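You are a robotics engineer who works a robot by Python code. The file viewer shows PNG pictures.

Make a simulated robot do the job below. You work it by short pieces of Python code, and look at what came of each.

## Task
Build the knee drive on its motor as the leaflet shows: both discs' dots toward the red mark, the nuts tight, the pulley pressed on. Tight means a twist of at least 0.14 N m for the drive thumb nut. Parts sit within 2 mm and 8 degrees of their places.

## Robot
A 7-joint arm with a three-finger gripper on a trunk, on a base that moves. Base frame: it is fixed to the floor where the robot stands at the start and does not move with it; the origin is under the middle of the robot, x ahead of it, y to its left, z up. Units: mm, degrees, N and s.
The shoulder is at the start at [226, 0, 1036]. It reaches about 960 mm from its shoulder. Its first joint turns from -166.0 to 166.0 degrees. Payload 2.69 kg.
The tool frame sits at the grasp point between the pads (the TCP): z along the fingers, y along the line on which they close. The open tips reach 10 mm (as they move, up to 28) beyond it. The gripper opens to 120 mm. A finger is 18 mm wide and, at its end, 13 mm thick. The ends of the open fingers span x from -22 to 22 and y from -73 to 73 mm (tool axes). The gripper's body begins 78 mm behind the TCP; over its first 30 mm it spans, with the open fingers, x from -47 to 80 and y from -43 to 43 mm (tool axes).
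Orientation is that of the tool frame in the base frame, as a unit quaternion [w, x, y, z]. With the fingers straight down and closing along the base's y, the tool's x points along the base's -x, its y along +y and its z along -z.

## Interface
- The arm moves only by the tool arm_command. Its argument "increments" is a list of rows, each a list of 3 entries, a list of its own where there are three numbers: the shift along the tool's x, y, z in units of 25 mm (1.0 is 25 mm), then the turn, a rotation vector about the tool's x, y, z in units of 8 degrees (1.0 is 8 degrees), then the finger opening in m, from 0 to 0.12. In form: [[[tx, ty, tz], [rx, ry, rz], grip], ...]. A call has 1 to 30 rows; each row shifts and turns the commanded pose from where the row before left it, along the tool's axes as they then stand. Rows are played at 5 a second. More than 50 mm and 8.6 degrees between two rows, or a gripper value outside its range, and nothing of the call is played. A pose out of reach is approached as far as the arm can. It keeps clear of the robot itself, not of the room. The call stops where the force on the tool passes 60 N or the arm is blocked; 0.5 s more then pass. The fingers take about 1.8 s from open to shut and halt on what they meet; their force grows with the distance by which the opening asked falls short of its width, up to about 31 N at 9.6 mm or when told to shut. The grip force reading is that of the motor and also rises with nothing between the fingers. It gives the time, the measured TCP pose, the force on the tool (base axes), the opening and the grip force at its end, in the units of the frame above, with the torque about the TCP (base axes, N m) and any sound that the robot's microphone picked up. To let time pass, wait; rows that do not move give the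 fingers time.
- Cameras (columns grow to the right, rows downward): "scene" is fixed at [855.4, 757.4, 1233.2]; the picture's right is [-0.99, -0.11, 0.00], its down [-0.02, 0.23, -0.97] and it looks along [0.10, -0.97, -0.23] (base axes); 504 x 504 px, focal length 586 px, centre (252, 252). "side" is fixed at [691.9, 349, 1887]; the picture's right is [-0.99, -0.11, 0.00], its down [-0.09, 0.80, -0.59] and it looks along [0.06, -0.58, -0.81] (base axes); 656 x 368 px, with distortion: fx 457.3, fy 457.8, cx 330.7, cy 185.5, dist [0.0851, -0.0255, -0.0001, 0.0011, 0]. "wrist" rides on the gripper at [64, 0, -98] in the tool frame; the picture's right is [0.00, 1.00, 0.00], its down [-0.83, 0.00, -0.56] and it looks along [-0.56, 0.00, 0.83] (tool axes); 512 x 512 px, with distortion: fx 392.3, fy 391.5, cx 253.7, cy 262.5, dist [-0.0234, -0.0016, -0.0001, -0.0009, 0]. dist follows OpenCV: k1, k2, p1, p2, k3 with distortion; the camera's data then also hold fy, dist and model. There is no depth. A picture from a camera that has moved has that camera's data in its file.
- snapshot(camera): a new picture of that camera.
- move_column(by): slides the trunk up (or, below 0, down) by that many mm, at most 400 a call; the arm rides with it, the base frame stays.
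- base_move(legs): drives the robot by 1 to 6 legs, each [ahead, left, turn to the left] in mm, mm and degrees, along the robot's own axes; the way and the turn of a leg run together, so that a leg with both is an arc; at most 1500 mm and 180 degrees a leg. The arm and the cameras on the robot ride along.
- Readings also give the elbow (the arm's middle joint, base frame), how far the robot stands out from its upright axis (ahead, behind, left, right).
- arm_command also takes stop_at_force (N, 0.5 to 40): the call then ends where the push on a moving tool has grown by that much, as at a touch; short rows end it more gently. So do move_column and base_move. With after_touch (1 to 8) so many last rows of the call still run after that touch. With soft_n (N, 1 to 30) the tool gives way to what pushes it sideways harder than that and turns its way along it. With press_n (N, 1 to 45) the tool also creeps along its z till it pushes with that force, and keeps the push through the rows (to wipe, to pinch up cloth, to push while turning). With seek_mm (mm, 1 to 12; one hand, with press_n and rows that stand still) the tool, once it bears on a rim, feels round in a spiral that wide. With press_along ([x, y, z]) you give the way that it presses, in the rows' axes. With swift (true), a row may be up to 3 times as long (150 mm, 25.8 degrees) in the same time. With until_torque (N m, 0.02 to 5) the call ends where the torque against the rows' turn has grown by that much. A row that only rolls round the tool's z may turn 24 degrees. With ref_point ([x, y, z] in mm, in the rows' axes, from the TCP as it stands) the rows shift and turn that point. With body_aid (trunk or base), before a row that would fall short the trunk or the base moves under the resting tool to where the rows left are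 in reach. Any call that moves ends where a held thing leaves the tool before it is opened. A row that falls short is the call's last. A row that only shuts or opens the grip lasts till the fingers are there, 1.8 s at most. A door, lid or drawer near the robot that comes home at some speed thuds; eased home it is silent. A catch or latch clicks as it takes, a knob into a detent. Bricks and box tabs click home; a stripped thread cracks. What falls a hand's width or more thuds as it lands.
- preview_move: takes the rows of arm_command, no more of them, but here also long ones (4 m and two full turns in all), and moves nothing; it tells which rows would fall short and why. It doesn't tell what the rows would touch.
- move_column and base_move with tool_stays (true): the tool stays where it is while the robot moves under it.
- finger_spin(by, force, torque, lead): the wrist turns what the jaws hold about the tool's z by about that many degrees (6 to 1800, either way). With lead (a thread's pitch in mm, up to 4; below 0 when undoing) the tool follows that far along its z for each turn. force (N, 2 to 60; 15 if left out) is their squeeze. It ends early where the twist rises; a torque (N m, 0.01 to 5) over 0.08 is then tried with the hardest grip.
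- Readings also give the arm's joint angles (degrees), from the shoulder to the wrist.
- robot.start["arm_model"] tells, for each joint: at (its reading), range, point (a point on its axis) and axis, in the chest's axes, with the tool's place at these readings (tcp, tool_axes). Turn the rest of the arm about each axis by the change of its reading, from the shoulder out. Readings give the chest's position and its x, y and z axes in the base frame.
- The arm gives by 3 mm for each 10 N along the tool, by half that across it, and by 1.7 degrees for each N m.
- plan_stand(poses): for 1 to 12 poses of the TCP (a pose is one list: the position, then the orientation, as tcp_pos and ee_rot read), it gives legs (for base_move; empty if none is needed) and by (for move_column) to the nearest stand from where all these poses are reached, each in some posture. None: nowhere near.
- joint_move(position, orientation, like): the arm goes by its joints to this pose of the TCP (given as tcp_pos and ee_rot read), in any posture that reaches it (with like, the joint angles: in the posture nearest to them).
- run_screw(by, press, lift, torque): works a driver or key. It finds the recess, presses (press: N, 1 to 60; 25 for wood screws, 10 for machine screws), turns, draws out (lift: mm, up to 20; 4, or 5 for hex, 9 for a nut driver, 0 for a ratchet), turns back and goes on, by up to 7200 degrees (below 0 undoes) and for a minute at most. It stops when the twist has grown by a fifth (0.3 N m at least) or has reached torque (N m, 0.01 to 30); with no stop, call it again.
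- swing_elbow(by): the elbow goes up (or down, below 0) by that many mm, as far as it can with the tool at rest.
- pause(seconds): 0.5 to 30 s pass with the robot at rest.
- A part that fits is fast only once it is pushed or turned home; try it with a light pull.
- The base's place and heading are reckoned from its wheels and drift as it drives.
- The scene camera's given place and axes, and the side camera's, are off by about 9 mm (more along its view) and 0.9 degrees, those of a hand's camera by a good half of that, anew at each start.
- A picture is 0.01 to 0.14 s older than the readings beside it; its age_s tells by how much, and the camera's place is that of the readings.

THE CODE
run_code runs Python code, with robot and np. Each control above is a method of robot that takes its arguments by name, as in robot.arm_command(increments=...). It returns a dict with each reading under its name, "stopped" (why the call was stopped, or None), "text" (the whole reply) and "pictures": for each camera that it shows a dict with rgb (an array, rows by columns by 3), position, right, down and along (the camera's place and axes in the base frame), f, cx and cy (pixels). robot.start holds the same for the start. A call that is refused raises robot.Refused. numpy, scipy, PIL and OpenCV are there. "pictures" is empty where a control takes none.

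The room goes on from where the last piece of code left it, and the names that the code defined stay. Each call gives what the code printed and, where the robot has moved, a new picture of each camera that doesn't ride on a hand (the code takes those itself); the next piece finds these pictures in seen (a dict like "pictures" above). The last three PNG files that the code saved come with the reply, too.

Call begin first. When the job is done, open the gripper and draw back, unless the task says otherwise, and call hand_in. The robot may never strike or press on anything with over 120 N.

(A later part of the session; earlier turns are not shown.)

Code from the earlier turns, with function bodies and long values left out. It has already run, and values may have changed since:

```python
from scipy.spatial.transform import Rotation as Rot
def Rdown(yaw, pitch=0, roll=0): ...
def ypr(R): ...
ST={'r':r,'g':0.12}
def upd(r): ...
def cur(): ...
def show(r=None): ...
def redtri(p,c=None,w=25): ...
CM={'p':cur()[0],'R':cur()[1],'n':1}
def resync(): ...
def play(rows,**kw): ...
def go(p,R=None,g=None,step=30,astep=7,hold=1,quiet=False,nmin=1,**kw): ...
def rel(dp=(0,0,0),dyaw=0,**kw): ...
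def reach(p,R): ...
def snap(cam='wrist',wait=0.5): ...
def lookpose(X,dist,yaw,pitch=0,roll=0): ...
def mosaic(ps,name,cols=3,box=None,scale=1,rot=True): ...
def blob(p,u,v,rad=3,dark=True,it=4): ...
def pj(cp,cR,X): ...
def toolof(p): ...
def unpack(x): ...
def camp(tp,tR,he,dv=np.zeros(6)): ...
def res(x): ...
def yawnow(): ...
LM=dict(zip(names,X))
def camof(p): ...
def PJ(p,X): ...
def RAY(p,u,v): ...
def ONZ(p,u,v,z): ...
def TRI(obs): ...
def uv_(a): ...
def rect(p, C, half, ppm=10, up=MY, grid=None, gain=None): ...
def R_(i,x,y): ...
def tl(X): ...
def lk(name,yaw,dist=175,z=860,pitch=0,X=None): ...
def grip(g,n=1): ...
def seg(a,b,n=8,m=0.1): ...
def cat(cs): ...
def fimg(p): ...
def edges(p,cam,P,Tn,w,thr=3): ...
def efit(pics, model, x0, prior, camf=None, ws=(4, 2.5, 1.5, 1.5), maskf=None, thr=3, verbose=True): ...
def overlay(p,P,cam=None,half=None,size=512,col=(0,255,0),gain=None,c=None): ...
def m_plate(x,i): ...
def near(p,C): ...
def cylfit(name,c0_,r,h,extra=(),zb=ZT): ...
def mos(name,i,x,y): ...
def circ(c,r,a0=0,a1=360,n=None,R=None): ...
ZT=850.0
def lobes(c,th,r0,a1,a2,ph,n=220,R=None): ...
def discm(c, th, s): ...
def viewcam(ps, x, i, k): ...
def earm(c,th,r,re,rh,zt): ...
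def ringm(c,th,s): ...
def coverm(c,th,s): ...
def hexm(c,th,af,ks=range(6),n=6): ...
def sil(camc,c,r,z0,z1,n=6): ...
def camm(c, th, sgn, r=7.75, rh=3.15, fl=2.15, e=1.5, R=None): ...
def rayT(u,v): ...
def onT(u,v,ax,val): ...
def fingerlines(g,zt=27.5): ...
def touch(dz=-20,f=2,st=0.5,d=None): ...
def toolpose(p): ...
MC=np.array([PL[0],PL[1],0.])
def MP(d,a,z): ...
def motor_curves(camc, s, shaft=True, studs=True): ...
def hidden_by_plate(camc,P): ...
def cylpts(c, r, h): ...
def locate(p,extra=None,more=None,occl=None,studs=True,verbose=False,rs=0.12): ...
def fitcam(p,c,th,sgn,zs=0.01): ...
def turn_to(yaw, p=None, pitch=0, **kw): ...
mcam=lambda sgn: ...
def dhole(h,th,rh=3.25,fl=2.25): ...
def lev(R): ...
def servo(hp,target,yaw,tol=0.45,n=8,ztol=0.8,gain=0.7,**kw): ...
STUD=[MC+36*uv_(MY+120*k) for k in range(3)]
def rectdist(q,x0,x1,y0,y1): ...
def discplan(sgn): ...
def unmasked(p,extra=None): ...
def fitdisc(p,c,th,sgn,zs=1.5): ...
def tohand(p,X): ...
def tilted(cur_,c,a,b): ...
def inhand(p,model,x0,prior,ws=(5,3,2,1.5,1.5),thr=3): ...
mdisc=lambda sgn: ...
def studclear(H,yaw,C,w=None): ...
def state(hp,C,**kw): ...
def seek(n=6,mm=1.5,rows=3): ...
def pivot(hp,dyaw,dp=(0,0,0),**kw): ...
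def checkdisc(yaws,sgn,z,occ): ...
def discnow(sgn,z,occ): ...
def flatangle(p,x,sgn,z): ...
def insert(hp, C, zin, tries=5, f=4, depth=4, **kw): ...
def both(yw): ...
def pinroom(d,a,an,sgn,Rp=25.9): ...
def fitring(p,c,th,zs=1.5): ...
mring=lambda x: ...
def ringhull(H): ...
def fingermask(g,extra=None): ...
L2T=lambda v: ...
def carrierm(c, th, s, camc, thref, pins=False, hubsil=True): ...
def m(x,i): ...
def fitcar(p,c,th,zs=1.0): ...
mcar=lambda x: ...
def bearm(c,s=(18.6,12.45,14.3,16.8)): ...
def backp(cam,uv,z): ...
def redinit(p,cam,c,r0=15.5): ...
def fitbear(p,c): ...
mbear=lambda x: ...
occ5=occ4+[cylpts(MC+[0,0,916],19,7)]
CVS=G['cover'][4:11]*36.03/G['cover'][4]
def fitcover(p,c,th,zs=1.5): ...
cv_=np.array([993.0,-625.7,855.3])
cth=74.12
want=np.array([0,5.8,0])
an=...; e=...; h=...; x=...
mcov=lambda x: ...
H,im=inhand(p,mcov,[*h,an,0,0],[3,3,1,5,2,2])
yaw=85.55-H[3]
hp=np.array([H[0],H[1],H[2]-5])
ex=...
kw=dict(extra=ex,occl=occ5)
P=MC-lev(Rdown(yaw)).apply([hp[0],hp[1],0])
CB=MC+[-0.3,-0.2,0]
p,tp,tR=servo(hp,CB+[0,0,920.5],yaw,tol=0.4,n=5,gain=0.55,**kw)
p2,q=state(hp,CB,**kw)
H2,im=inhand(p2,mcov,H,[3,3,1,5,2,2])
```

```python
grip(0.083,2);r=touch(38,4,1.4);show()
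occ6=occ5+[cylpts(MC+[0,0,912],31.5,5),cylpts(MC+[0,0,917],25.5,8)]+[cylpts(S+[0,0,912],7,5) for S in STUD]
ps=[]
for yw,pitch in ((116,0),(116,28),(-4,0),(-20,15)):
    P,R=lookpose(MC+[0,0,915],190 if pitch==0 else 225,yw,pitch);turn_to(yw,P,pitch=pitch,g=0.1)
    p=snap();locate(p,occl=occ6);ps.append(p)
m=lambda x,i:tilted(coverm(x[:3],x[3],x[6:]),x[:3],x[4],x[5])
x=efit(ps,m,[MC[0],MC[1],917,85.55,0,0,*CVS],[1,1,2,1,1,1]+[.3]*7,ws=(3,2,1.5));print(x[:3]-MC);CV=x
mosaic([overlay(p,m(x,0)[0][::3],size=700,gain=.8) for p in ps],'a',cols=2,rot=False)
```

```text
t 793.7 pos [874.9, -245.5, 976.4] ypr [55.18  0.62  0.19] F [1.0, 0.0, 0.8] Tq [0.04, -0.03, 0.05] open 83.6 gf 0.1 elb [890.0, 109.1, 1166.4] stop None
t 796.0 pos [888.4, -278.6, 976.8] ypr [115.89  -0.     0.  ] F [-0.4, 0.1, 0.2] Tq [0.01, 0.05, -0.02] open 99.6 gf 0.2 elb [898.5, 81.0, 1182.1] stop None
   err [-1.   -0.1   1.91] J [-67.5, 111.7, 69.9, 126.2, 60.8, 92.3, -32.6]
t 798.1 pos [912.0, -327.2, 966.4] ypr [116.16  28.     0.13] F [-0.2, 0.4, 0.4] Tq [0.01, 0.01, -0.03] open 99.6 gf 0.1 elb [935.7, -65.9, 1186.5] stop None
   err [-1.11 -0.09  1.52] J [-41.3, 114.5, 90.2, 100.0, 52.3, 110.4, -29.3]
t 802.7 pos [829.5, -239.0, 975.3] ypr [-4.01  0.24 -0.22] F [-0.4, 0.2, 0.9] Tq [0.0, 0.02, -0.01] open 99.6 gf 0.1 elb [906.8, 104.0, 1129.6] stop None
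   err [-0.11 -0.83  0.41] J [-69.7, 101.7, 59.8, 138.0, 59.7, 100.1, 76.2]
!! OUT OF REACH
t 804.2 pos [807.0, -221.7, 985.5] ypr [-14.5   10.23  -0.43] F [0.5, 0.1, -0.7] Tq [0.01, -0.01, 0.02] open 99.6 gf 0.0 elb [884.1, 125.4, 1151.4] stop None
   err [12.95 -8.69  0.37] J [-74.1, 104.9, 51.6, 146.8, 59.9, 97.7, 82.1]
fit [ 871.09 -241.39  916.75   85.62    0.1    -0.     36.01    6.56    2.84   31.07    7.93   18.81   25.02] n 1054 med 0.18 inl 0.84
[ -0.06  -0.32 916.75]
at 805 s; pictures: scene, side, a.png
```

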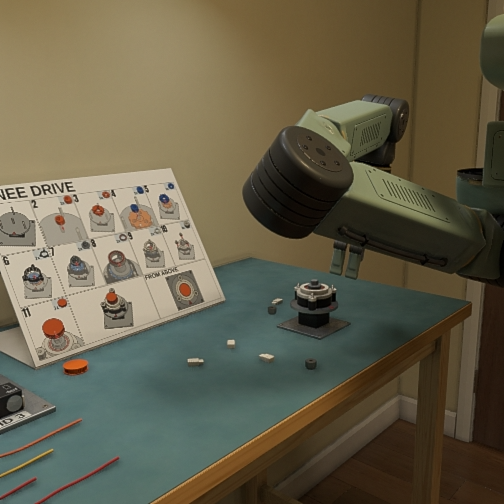

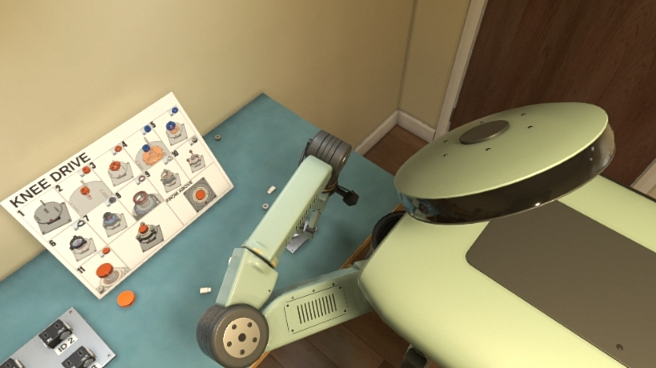

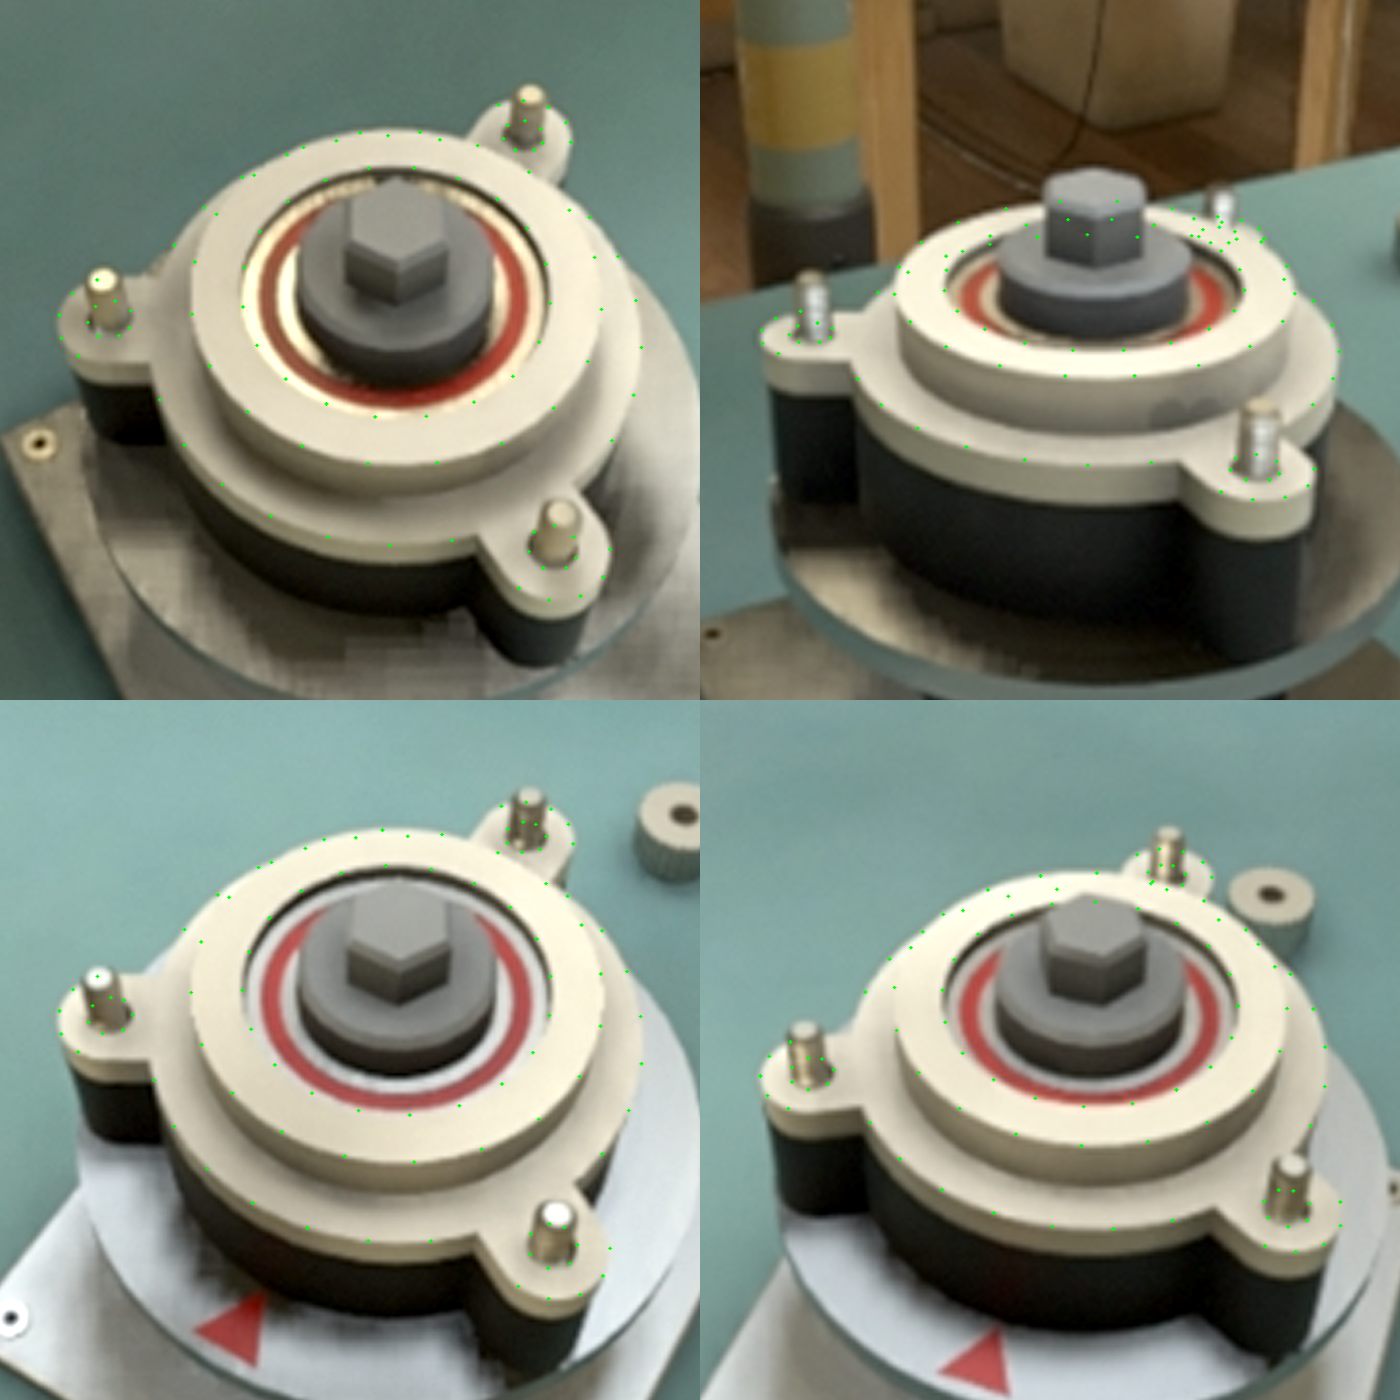

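```python
resync()
nb=LM['nB'].copy()
go([880,-260,985],Rdown(10),g=0.05,quiet=True)
psN=[]
for yw in (120,200):
    P,R=lookpose(nb,165,yw);turn_to(yw,[P[0],P[1],985]);go(P,step=15,quiet=True);psN.append(snap());go([P[0],P[1],985],step=20,quiet=True)
def nutm(c,r=8,rh=2.5): return cat([circ(c,r,n=48),circ(c,rh,n=24)])
def m(x,i):
    a=near(psN[i],nb);return cat([nutm(x[:3],x[3],x[4]),circ([x[0],x[1],x[5]],x[3],a-55,a+55)])
x=efit(psN,m,[*nb,8,2.5,850,0,0,0],[2,2,1,1,1,1,.7,.7,.7],camf=lambda x,i:viewcam(psN,x,i,6),ws=(4,3,2,1.5));NS=x.copy()
ims=[overlay(p,m(x,i)[0],viewcam(psN,x,i,6),size=512) for i,p in enumerate(psN)]
ims.append(overlay(ps[1],np.array([STUD[2]+[0,0,z] for z in (917,919,921,923,925)])+uv_(26)*4,size=512,half=16,gain=1))
mosaic(ims,'a',rot=False)
```

```text
t 809.7 pos [965.0, -327.1, 983.7] ypr [120.15   0.26   0.02] F [-0.2, -1.1, 0.0] Tq [0.01, 0.01, 0.02] open 49.6 gf 0.0 elb [924.5, 26.3, 1178.3] stop None
   err [-1.22  0.36 -1.3 ] J [-57.5, 111.3, 76.9, 109.2, 65.5, 94.8, -28.9]
t 816.2 pos [978.1, -296.3, 983.4] ypr [-159.96    0.02    0.11] F [-0.3, 0.3, -0.5] Tq [-0.01, -0.05, -0.02] open 49.6 gf 0.1 elb [910.1, 59.0, 1177.8] stop None
   err [-0.32 -2.35 -1.6 ] J [-63.0, 111.7, 76.5, 110.6, 65.0, 94.0, -104.6]
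fit [ 952.29 -302.11  864.17    8.36    2.7   850.74    0.35    0.75    1.04] n 165 med 0.16 inl 0.92
at 820 s; pictures: scene, side, a.png
```

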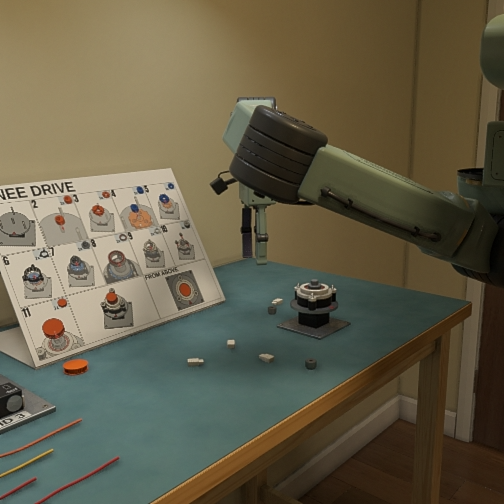

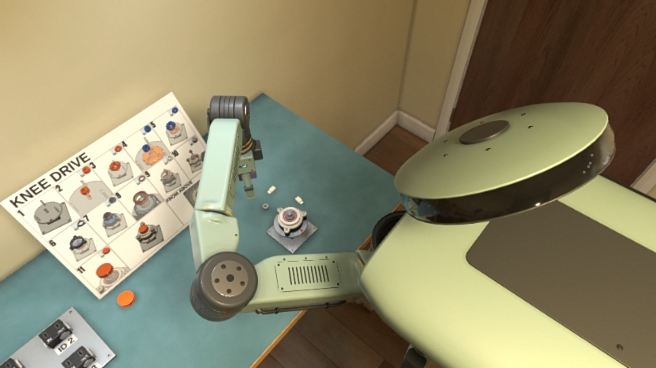

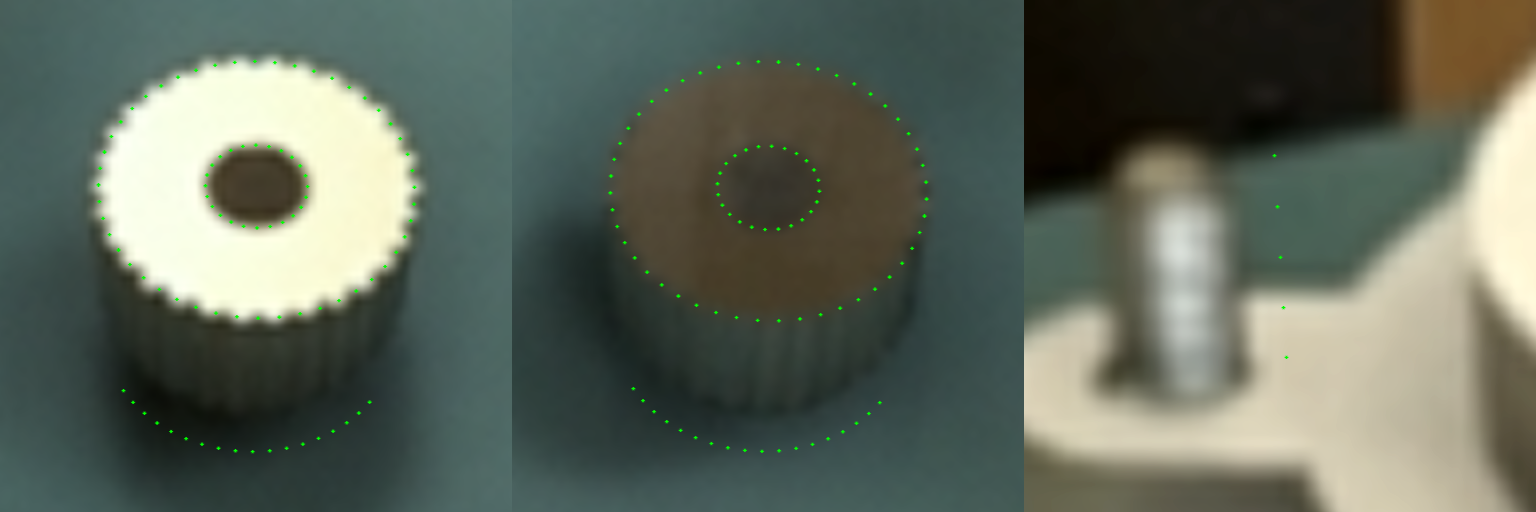

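```python
P,R=lookpose(nb+[0,0,-5],215,60,35);print(tl(P),reach(P+[0,0,40],R))
turn_to(60,[P[0],P[1],985],g=0.09)
go(P+[0,0,40],R,quiet=True);go(P,R,step=10,stop_at_force=4)
p=snap();psN.append(p)
go(P+[0,0,80],Rdown(60),quiet=True)
def m(x,i):
    a=near(psN[i],nb);return cat([nutm(x[:3],x[3],x[4]),circ([x[0],x[1],x[5]],x[3],a-55,a+55)])
x=efit(psN,m,[*nb,8.3,2.6,853,0,0,0,0,0,0],[2,2,1,1,1,1,.7,.7,.7,.7,.7,.7],camf=lambda x,i:viewcam(psN,x,i,6),ws=(4,3,2,1.5));NS=x.copy()
mosaic([overlay(p,m(x,i)[0],viewcam(psN,x,i,6),size=512,gain=.6,half=36) for i,p in enumerate(psN)],'a',rot=False)
```

```text
[286.28 222.35 891.84] every row is in reach
t 824.5 pos [905.4, -382.8, 985.0] ypr [60.    0.11  0.2 ] F [0.1, 0.6, 0.4] Tq [0.02, 0.02, 0.0] open 89.8 gf 0.0 elb [948.3, -33.0, 1146.8] stop None
   err [-1.07  0.1   0.  ] J [-46.3, 106.1, 72.8, 110.9, 68.5, 99.8, 17.6]
t 828.2 pos [907.0, -385.1, 890.6] ypr [60.13 35.16 -0.17] F [0.1, 0.1, 0.4] Tq [-0.01, -0.01, 0.03] open 89.8 gf 0.1 elb [936.8, -158.8, 1159.1] stop None
   err [ 0.53 -2.2  -1.24] J [-24.7, 110.5, 98.7, 106.5, 77.5, 111.1, 8.7]
fit [ 952.56 -302.64  864.99    8.33    2.68  852.92   -0.09    0.01    0.84   -5.34   -7.89    5.4 ] n 250 med 0.15 inl 0.91
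at 831 s; pictures: scene, side, a.png
```

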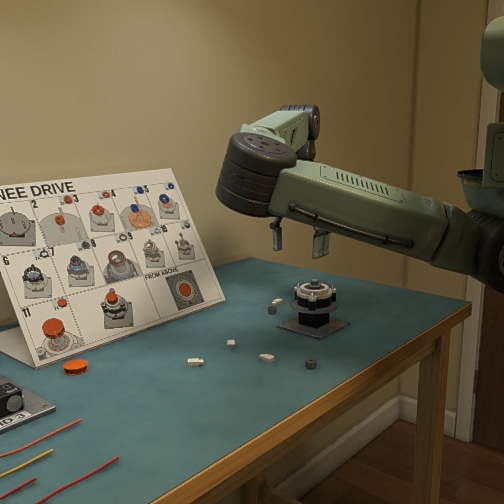

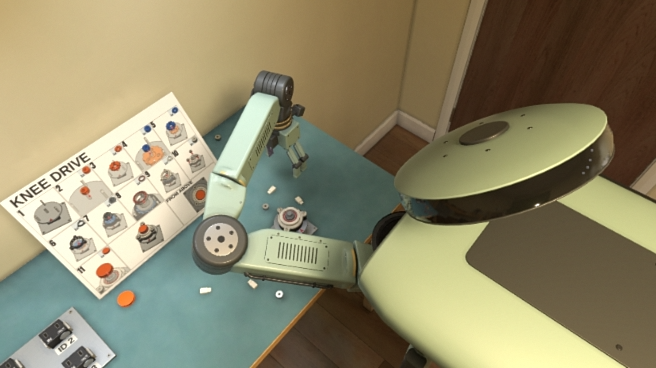

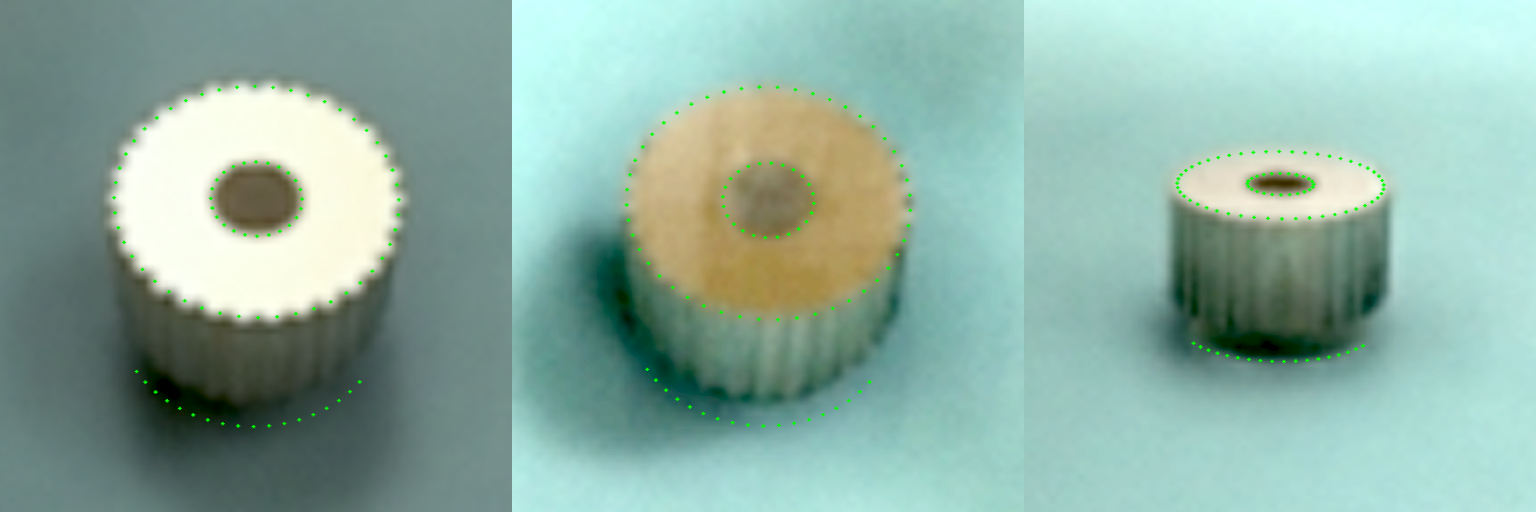

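```python
NH=12.5
def fitnut(p,c,zs=0.01):
    x=efit([p],lambda x,i:nutm(x[:3],8.35+x[3],2.68+x[4]),[*c,0,0],[3,3,zs,.3,.3],ws=(6,4,2.5,1.5),maskf=unmasked(p));return x[:3],overlay(p,nutm(x[:3],8.35+x[3],2.68+x[4])[0],size=384,gain=.8)
def picknut(c,yaw,depth=6.3):
    c=np.array([c[0],c[1],ZT+NH])
    turn_to(yaw,[c[0],c[1],975],g=0.031)
    go([c[0],c[1],901],step=15,quiet=True)
    p=snap();x,im=fitnut(p,c);h=tohand(p,x);print(h)
    e=h-[0,0.4,0];e[2]=0
    go(CM['p']+lev(CM['R']).apply(e)*0.6+[0,0,-14],step=3,stop_at_force=3,quiet=True)
    # feel the table for a sure height
    r=touch(-12,2,0.45);show();zt=CM['p'][2]
    rel([0,0,NH-depth],quiet=True)
    for k in range(4):
        p2=snap();x,im2=fitnut(p2,c);h=tohand(p2,x);print(h)
        e=h-[0,0.4,0];e[2]=0
        if np.abs(e).max()<0.65: break
        go(CM['p']+lev(CM['R']).apply(e)*0.8,quiet=True)
    grip(0.009,3);show()
    rel([0,0,25],step=6,quiet=True)
    p=snap();H,im=inhand(p,lambda x:nutm(x[:3],8.35+x[3],2.68+x[4]),[h[0],0.4,-(27.5-depth),0,0],[2,2,.01,.3,.3],ws=(4,2.5,1.5));print('by readings z',h[2])
    return H,im
H,im=picknut(nb,205)
mosaic([im],'a',rot=False)
```

```text
t 835.1 pos [953.6, -302.5, 976.1] ypr [-155.04   -0.04    0.36] F [-0.1, 0.2, -0.2] Tq [-0.02, 0.01, -0.01] open 30.6 gf 0.1 elb [914.8, 56.1, 1176.5] stop None
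   err [1.25 0.93 1.1 ] J [-62.5, 111.1, 76.0, 114.7, 65.1, 93.0, -114.0]
fit [ 952.79 -303.4   862.5     0.01    0.14] n 72 med 0.18 inl 0.89
[ -1.53   0.76 -38.2 ]
t 844.2 pos [952.3, -302.9, 878.8] ypr [-155.18   -0.      0.  ] F [-0.4, 0.8, 1.1] Tq [-0.02, 0.02, 0.0] open 30.6 gf 0.0 elb [929.7, 56.3, 1133.3] stop stopped in row 26: the force on the tool changed by as much as was asked; the commanded pose now lies on the row's line, as far along as the tool got
fit [ 951.9  -303.37  862.5    -0.05    0.17] n 59 med 0.21 inl 0.81
[  1.86  -0.18 -23.91]
fit [ 952.44 -303.96  862.5     0.01    0.2 ] n 61 med 0.21 inl 0.87
[  0.08   1.43 -23.73]
fit [ 952.71 -303.06  862.5    -0.02    0.18] n 60 med 0.19 inl 0.87
[ -0.67   0.04 -23.1 ]
fit [ 952.78 -302.9   862.5    -0.02    0.2 ] n 61 med 0.23 inl 0.89
[ -0.7    0.04 -23.06]
t 850.6 pos [951.7, -302.3, 885.8] ypr [-155.18   -0.      0.  ] F [0.1, 0.0, -0.2] Tq [0.01, 0.0, -0.01] open 15.3 gf 18.4 elb [928.0, 59.4, 1137.9] stop None
fit [ -0.61   0.82 -21.2   -0.24   0.06] n 45 med 0.14 inl 0.84
by readings z -23.063338961973155
at 852 s; pictures: scene, side, a.png
```

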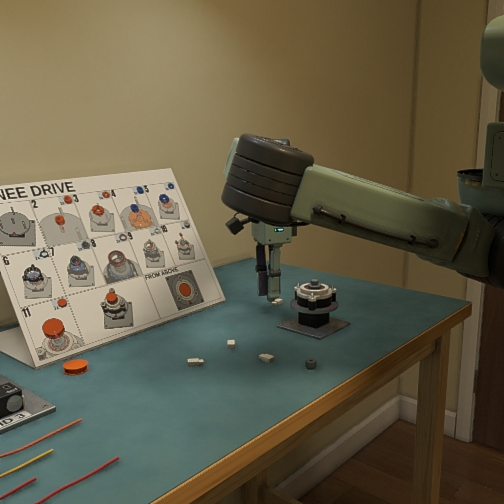

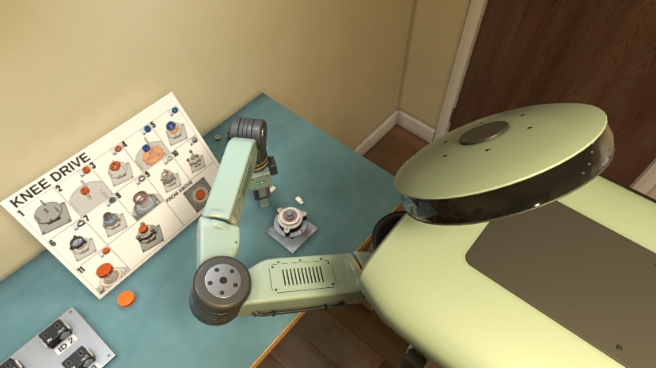

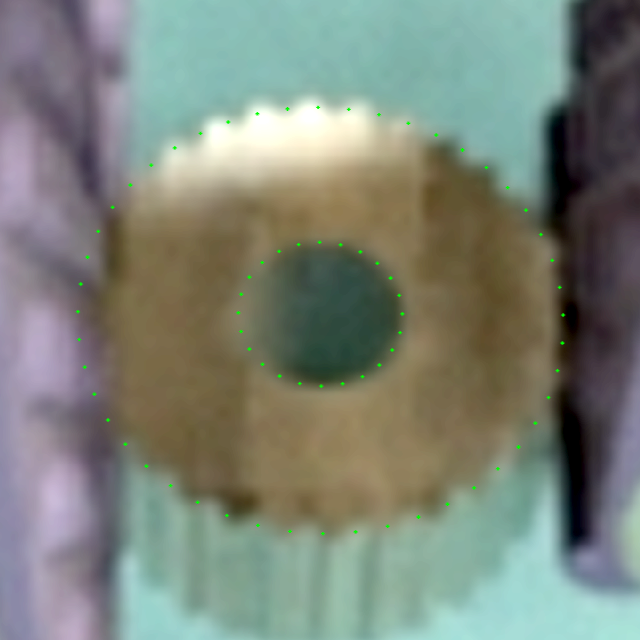

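```python
hp=np.array([0,0.82,-34.8]);ex=[cylpts([0,0.82,22.3],9,12.5)];kw=dict(extra=ex,occl=occ6,more=coverm(CV[:3],CV[3],CV[6:]),studs=False)
SK=2;S=STUD[SK];yaw=205
rel([0,0,72],step=15,quiet=True)
P=S-lev(Rdown(yaw)).apply([hp[0],hp[1],0])
turn_to(yaw,[P[0],P[1],982],step=20)
p,tp,tR=servo(hp,S+[0,0,933],yaw,tol=0.8,n=3,ztol=2,**kw)
p,tp,tR=servo(hp,S+[0,0,926.3],yaw,tol=0.5,n=6,gain=0.6,**kw)
r=touch(-7,3,0.3);show();print(r['text'])
p2,q=state(hp,S,**kw)
mosaic([p,p2],'a',cols=2,box=(106,50,376,320),scale=2.8);mosaic([overlay(p2,p2['P'],size=800)],'b',rot=False)
```

```text
t 855.8 pos [839.4, -255.0, 983.1] ypr [-155.18   -0.      0.  ] F [0.9, -0.2, 0.0] Tq [-0.02, 0.03, 0.02] open 15.3 gf 18.0 elb [896.9, 98.7, 1171.6] stop None
   err [1.08 0.86 1.1 ] J [-70.0, 109.0, 63.0, 134.4, 57.6, 94.4, -128.7]
  servo e [ -1.18  -0.61 -14.66] yaw 0.16 tilt [0.01 0.05] F [0.3, -0.4, 0.4] cmd-true [-0.96 -0.47 -0.24]
  servo e [-0.37 -1.34 -0.32] yaw 0.17 tilt [0.03 0.07] F [0.4, -0.1, 1.1] cmd-true [-1.21 -1.61 -0.67]
  servo e [-0.63  0.69 -0.31] yaw 0.16 tilt [0.01 0.07] F [0.0, 0.2, -0.6] cmd-true [-1.28 -0.61 -0.74]
  servo e [-0.59  0.67 -7.  ] yaw 0.17 tilt [0.02 0.07] F [0.2, -0.5, 0.3] cmd-true [-1.25 -0.64 -0.72]
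  servo e [ 0.27  0.57 -0.39] yaw 0.15 tilt [0.   0.06] F [-0.3, -0.8, 0.1] cmd-true [-0.84 -0.14 -0.91]
  servo e [ 0.28  0.58 -0.43] yaw 0.16 tilt [0.   0.06] F [0.9, 0.5, 0.1] cmd-true [-0.61  0.07 -1.02]
  servo e [0.33 0.17 0.06] yaw 0.16 tilt [-0.01  0.06] F [-0.3, -0.3, 0.4] cmd-true [-0.51 -0.16 -0.55]
t 866.5 pos [837.9, -255.7, 955.6] ypr [-155.18   -0.      0.  ] F [0.3, 0.1, -0.7] Tq [0.01, -0.05, -0.02] open 15.3 gf 17.6 elb [900.7, 99.2, 1162.6] stop stopped in row 17: the force on the tool changed by as much as was asked; the commanded pose now lies on the row's line, as far along as the tool got
clock: 866.5
tcp_pos: [837.9, -255.7, 955.6]
ee_rot: [0.0, 0.977, 0.215, 0.0]
force: [0.3, 0.1, -0.7]
torque: [0.01, -0.05, -0.02]
opening: 15.3
grip_force: 17.6
joint angles: [-70.0, 107.9, 66.8, 136.8, 61.1, 91.8, -129.4]
elbow: [900.7, 99.2, 1162.6]
joints allow a turn about the tool's z of: [310.0, -40.0]
trunk travel left (down, up): [-616.0, -2.0]
robot x, y, heading: [420.3, 46.6, -33.4]
stands out: [574.0, 306.0, 373.0, 306.0]
chest position: [523.4, -20.2, 1039.3]
chest axes: [[0.8339, -0.5519, -0.0002], [0.5519, 0.8339, -0.0001], [0.0002, 0.0, 1.0]]
stopped in row 17: the force on the tool changed by as much as was asked; the commanded pose now lies on the row's line, as far along as the tool got
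  at [  0.31  -0.12 923.45] ypr [-155.17    0.      0.07] F [0.2, -0.5, 0.4] cmd-true [-1.14 -0.21 -2.64]
at 867 s; pictures: scene, side, a.png, b.png
```

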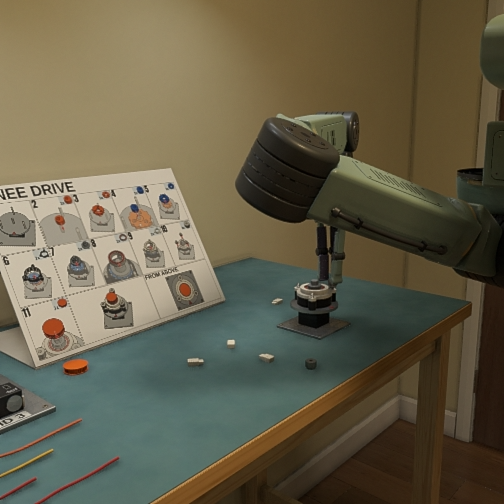

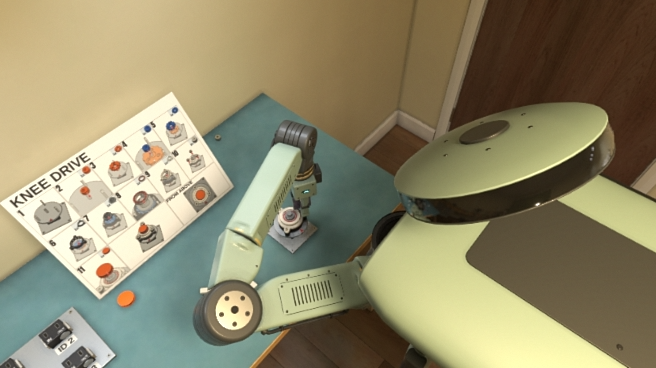

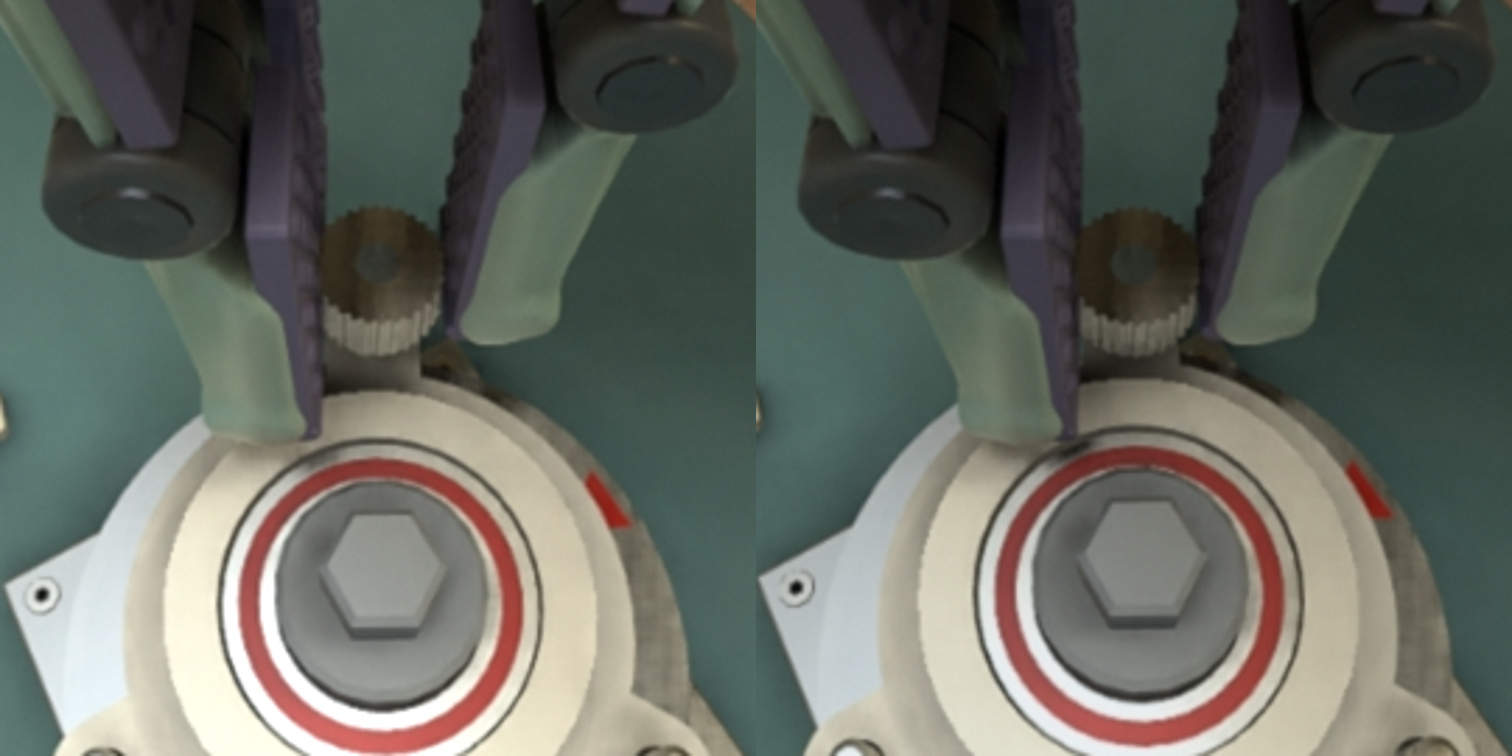

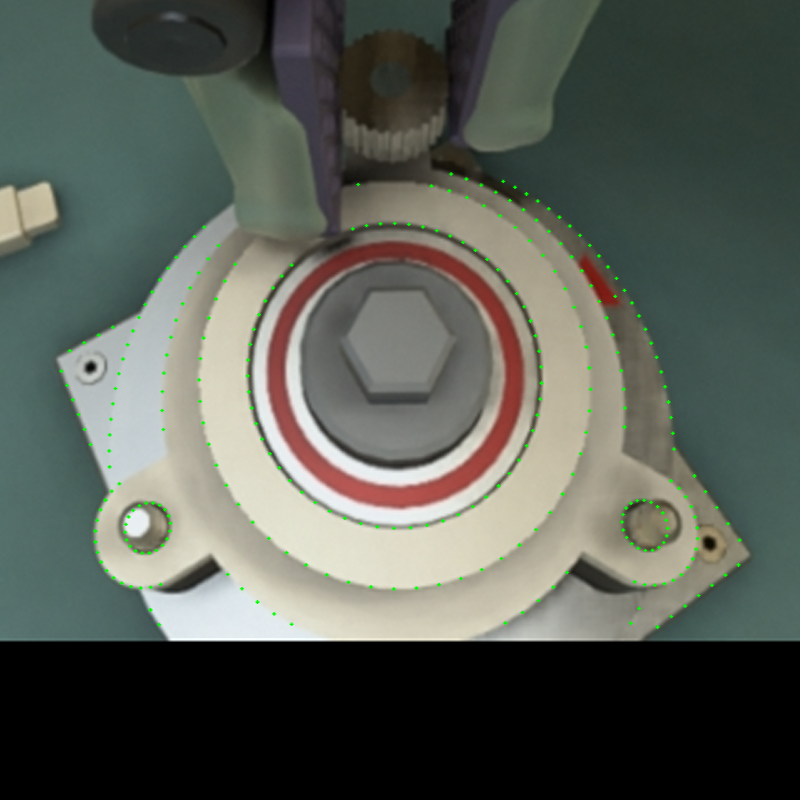

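```python
PIV=np.array([0,0.7,0])
def arcrows(deg,dz=0,g=None,astep=8):
    # deg>0: clockwise from above; dz>0: down
    g=ST['g'] if g is None else g
    n=max(1,int(np.ceil(abs(deg)/astep)));d=deg/n
    t=PIV-Rot.from_euler('z',d,degrees=True).apply(PIV)+[0,0,dz/n]
    return [[(t/25).tolist(),[0,0,d/8],g]]*n
def tail(r): return r['text'].split('chest axes')[1].split('\n',1)[1:]
r=play([[[0,0,0],[0,0,0],ST['g']]]*3+arcrows(176),press_n=3,until_torque=0.1);show();print(tail(r))
p2,q=state(hp,S,**kw)
mosaic([p2],'a',cols=2,box=(106,50,376,320),scale=2.8)
```

```text
t 872.5 pos [837.8, -257.5, 954.9] ypr [28.85  0.14  0.08] F [-0.9, 3.2, 3.6] Tq [0.12, 0.03, 0.01] open 15.3 gf 18.1 elb [948.2, 40.6, 1019.5] stop None
[]
  at [  0.15  -0.28 919.92] ypr [28.75 -0.23  0.26] F [-0.4, 3.0, 2.6] cmd-true [-1.61  0.18  0.19]
at 873 s; pictures: scene, side, a.png
```

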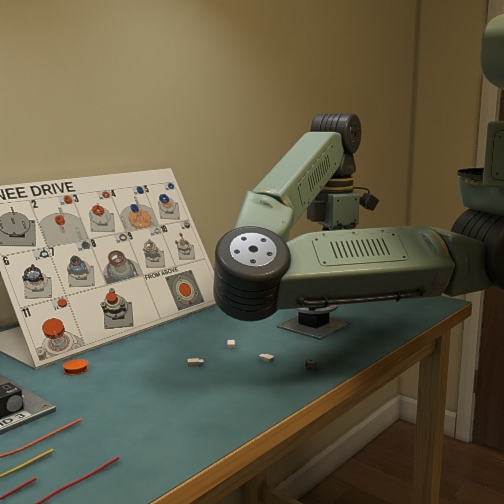

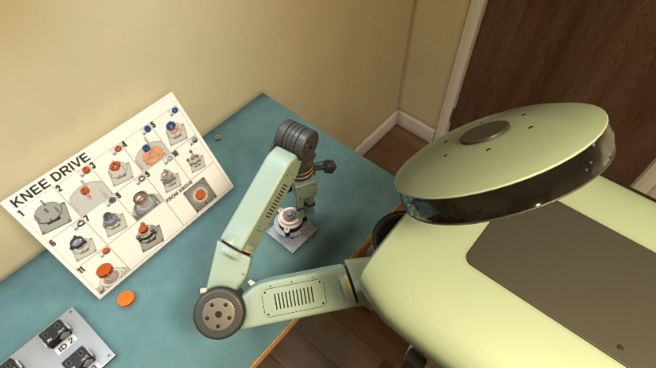

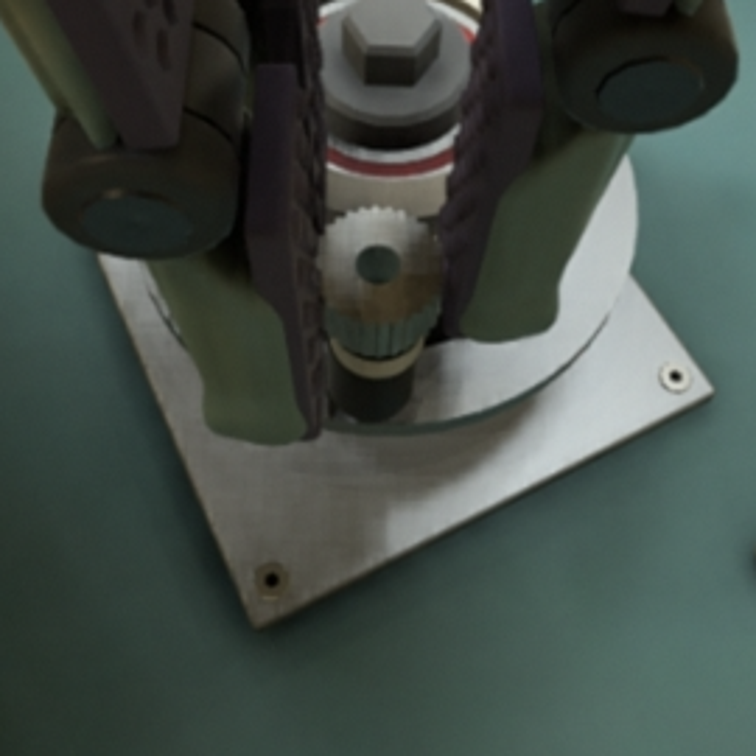

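```python
r=upd(robot.swing_elbow(by=100));show()
p,q=state(hp,S,**kw)
r=touch(4,5,0.3);show()
p,q=state(hp,S,**kw)
H2,im=inhand(p,lambda x:nutm(x[:3],8.35+x[3],2.68+x[4]),[0,0.8,-22.3,0,0],[2,2,.01,.3,.3],ws=(4,2.5,1.5))
```

```text
t 874.0 pos [837.8, -257.5, 954.8] ypr [28.96 -0.    0.  ] F [-0.6, 4.4, 4.9] Tq [0.07, 0.02, 0.0] open 15.3 gf 18.0 elb [919.0, 88.8, 1116.8] stop None
  at [  0.1   -0.3  919.88] ypr [28.82 -0.27  0.21] F [-0.5, 4.0, 2.2] cmd-true [-1.58  0.16  0.22]
t 876.8 pos [837.8, -257.4, 954.8] ypr [28.96 -0.    0.  ] F [0.3, 1.4, -3.0] Tq [0.01, 0.0, -0.02] open 15.3 gf 18.3 elb [908.9, 94.5, 1139.7] stop stopped in row 9: the force on the tool changed by as much as was asked; the commanded pose now lies on the row's line, as far along as the tool got
  at [  0.11  -0.31 919.92] ypr [28.95 -0.3   0.25] F [-0.2, 2.8, -9.2] cmd-true [-1.6   0.17  0.08]
fit [ -0.25   0.85 -22.3   -0.13   0.05] n 39 med 0.11 inl 0.95
at 877 s; pictures: scene, side
```

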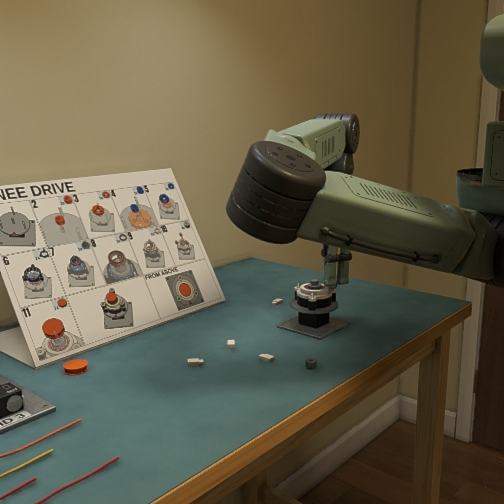

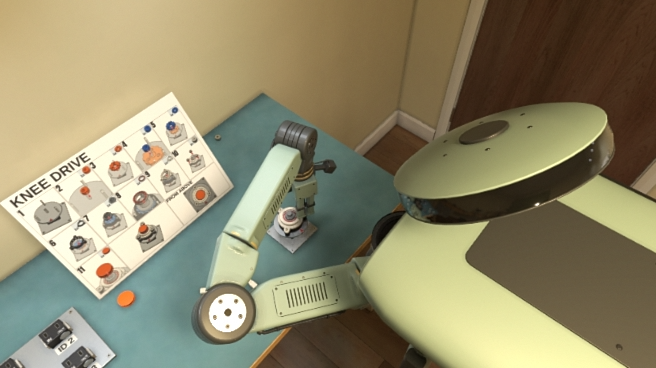

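```python
rel([0,0.3,-2.7],quiet=True);p,q=state(hp,S,**kw)
GO=0.022
grip(GO,2);resync()
kwo=dict(extra=ex,occl=occ6,more=coverm(CV[:3],CV[3],CV[6:]),studs=False)
tipp=np.array([0,0.7,-27.5])
def nutz(p,S,z0):
    x=efit([p],lambda x,i:nutm([S[0]+x[0],S[1]+x[1],x[2]],8.3+x[3],2.7+x[4]),[0,0,z0,0,0],[.05,.05,3,.3,.3],ws=(4,2.5,1.5),maskf=unmasked(p),verbose=False)
    return x[2]
def recentre(S,yaw,z=926.1,n=5,tol=0.5):
    return servo(tipp,S+[0,0,z],yaw,tol=tol,n=n,gain=0.6,ztol=0.55,**kwo)
p,tp,tR=recentre(S,28.5);print('nut top',nutz(p,S,932.4))
play(arcrows(-46));show()
p,tp,tR=recentre(S,74.5);print('nut top',nutz(p,S,932.4))
def stroke(deg=56,g=0.0115,tq=0.1):
    grip(g,2);r0=ST['r'];y0=ypr(cur()[1])[0];c=(CM['p'].copy(),CM['R'],CM['n'])
    r=play(arcrows(deg,0.1),until_torque=tq);y1=ypr(cur()[1])[0];turned=(y0-y1+90)%360-90
    print('  stroke',round(turned,1),'open',r0['opening'],'gf',r0['grip_force'],'F',r['force'],'Tq',r['torque'],'elb z',r['elbow'][2],r['stopped'] or '', [l for l in r['text'].split('\n') if 'sound' in l or 'hear' in l])
    if r['stopped']: return True,turned
    grip(GO,1);play(arcrows(-deg,-0.1));return False,turned
tot=0
for k in range(6):
    st,t=stroke();tot+=t
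    if st: break
p,q=state(tipp,S,**kwo);print('turned',tot,'nut top',nutz(p,S,931.8))
mosaic([p],'a',cols=2,box=(106,50,376,320),scale=2.8)
```

```text
at [  0.11  -0.25 919.93] ypr [28.98 -0.31  0.29] F [0.1, -0.3, 2.6] cmd-true [-1.63  0.43 -2.62]
  servo e [0.14 0.22 0.95] yaw -0.37 tilt [-0.1   0.12] F [0.1, -0.5, -0.4] cmd-true [ 0.86 -0.14  0.85]
  servo e [ 0.27 -0.77  0.92] yaw 0.14 tilt [-0.11  0.15] F [0.1, -0.3, -0.4] cmd-true [-0.35  0.41  1.06]
  servo e [ 0.13  0.17 -0.06] yaw 0.16 tilt [-0.12  0.12] F [-0.2, -0.1, -1.3] cmd-true [-0.4   0.75  0.4 ]
nut top 931.7339454900741
t 884.1 pos [838.6, -257.6, 954.6] ypr [74.73  0.25 -0.05] F [-0.6, 0.0, 0.3] Tq [0.01, -0.03, 0.01] open 21.5 gf 0.0 elb [893.9, 99.2, 1173.1] stop None
  servo e [-0.21  1.11 -1.16] yaw -0.08 tilt [0.1 0.1] F [-0.3, -0.2, 0.1] cmd-true [-0.77  1.38 -0.57]
  servo e [-0.09  0.12 -1.23] yaw -0.04 tilt [0.07 0.12] F [0.3, 0.0, 0.4] cmd-true [-0.63  0.87 -0.96]
  servo e [-0.08  0.13 -0.19] yaw -0.04 tilt [0.07 0.13] F [0.3, -0.3, -0.1] cmd-true [-0.65  0.58 -0.86]
nut top 931.4676067428105
  stroke 55.9 open 15.7 gf 10.1 F [-1.6, -4.2, -0.2] Tq [-0.08, 0.02, -0.02] elb z 1122.6  []
  stroke 56.4 open 15.5 gf 10.1 F [-0.3, -0.1, -0.2] Tq [-0.05, 0.0, 0.02] elb z 1124.7  []
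  stroke 56.1 open 15.6 gf 12.9 F [0.2, -0.3, 2.3] Tq [0.04, 0.03, 0.04] elb z 1127.7  []
  stroke 55.7 open 15.1 gf 11.8 F [-3.2, -0.9, -1.0] Tq [0.0, 0.07, 0.01] elb z 1130.3  []
  stroke 56.3 open 16.1 gf 11.4 F [-2.3, 4.2, 0.7] Tq [0.03, 0.0, 0.03] elb z 1129.6  []
  stroke 55.6 open 15.2 gf 10.6 F [-1.4, 0.6, -0.3] Tq [-0.01, 0.03, 0.0] elb z 1132.0  []
  at [  0.19  -0.86 925.15] ypr [74.64 -0.05 -0.08] F [-0.6, 0.2, 0.3] cmd-true [-0.07  1.03  0.84]
turned 335.95364474210123 nut top 930.6542809566193
at 917 s; pictures: scene, side, a.png
```

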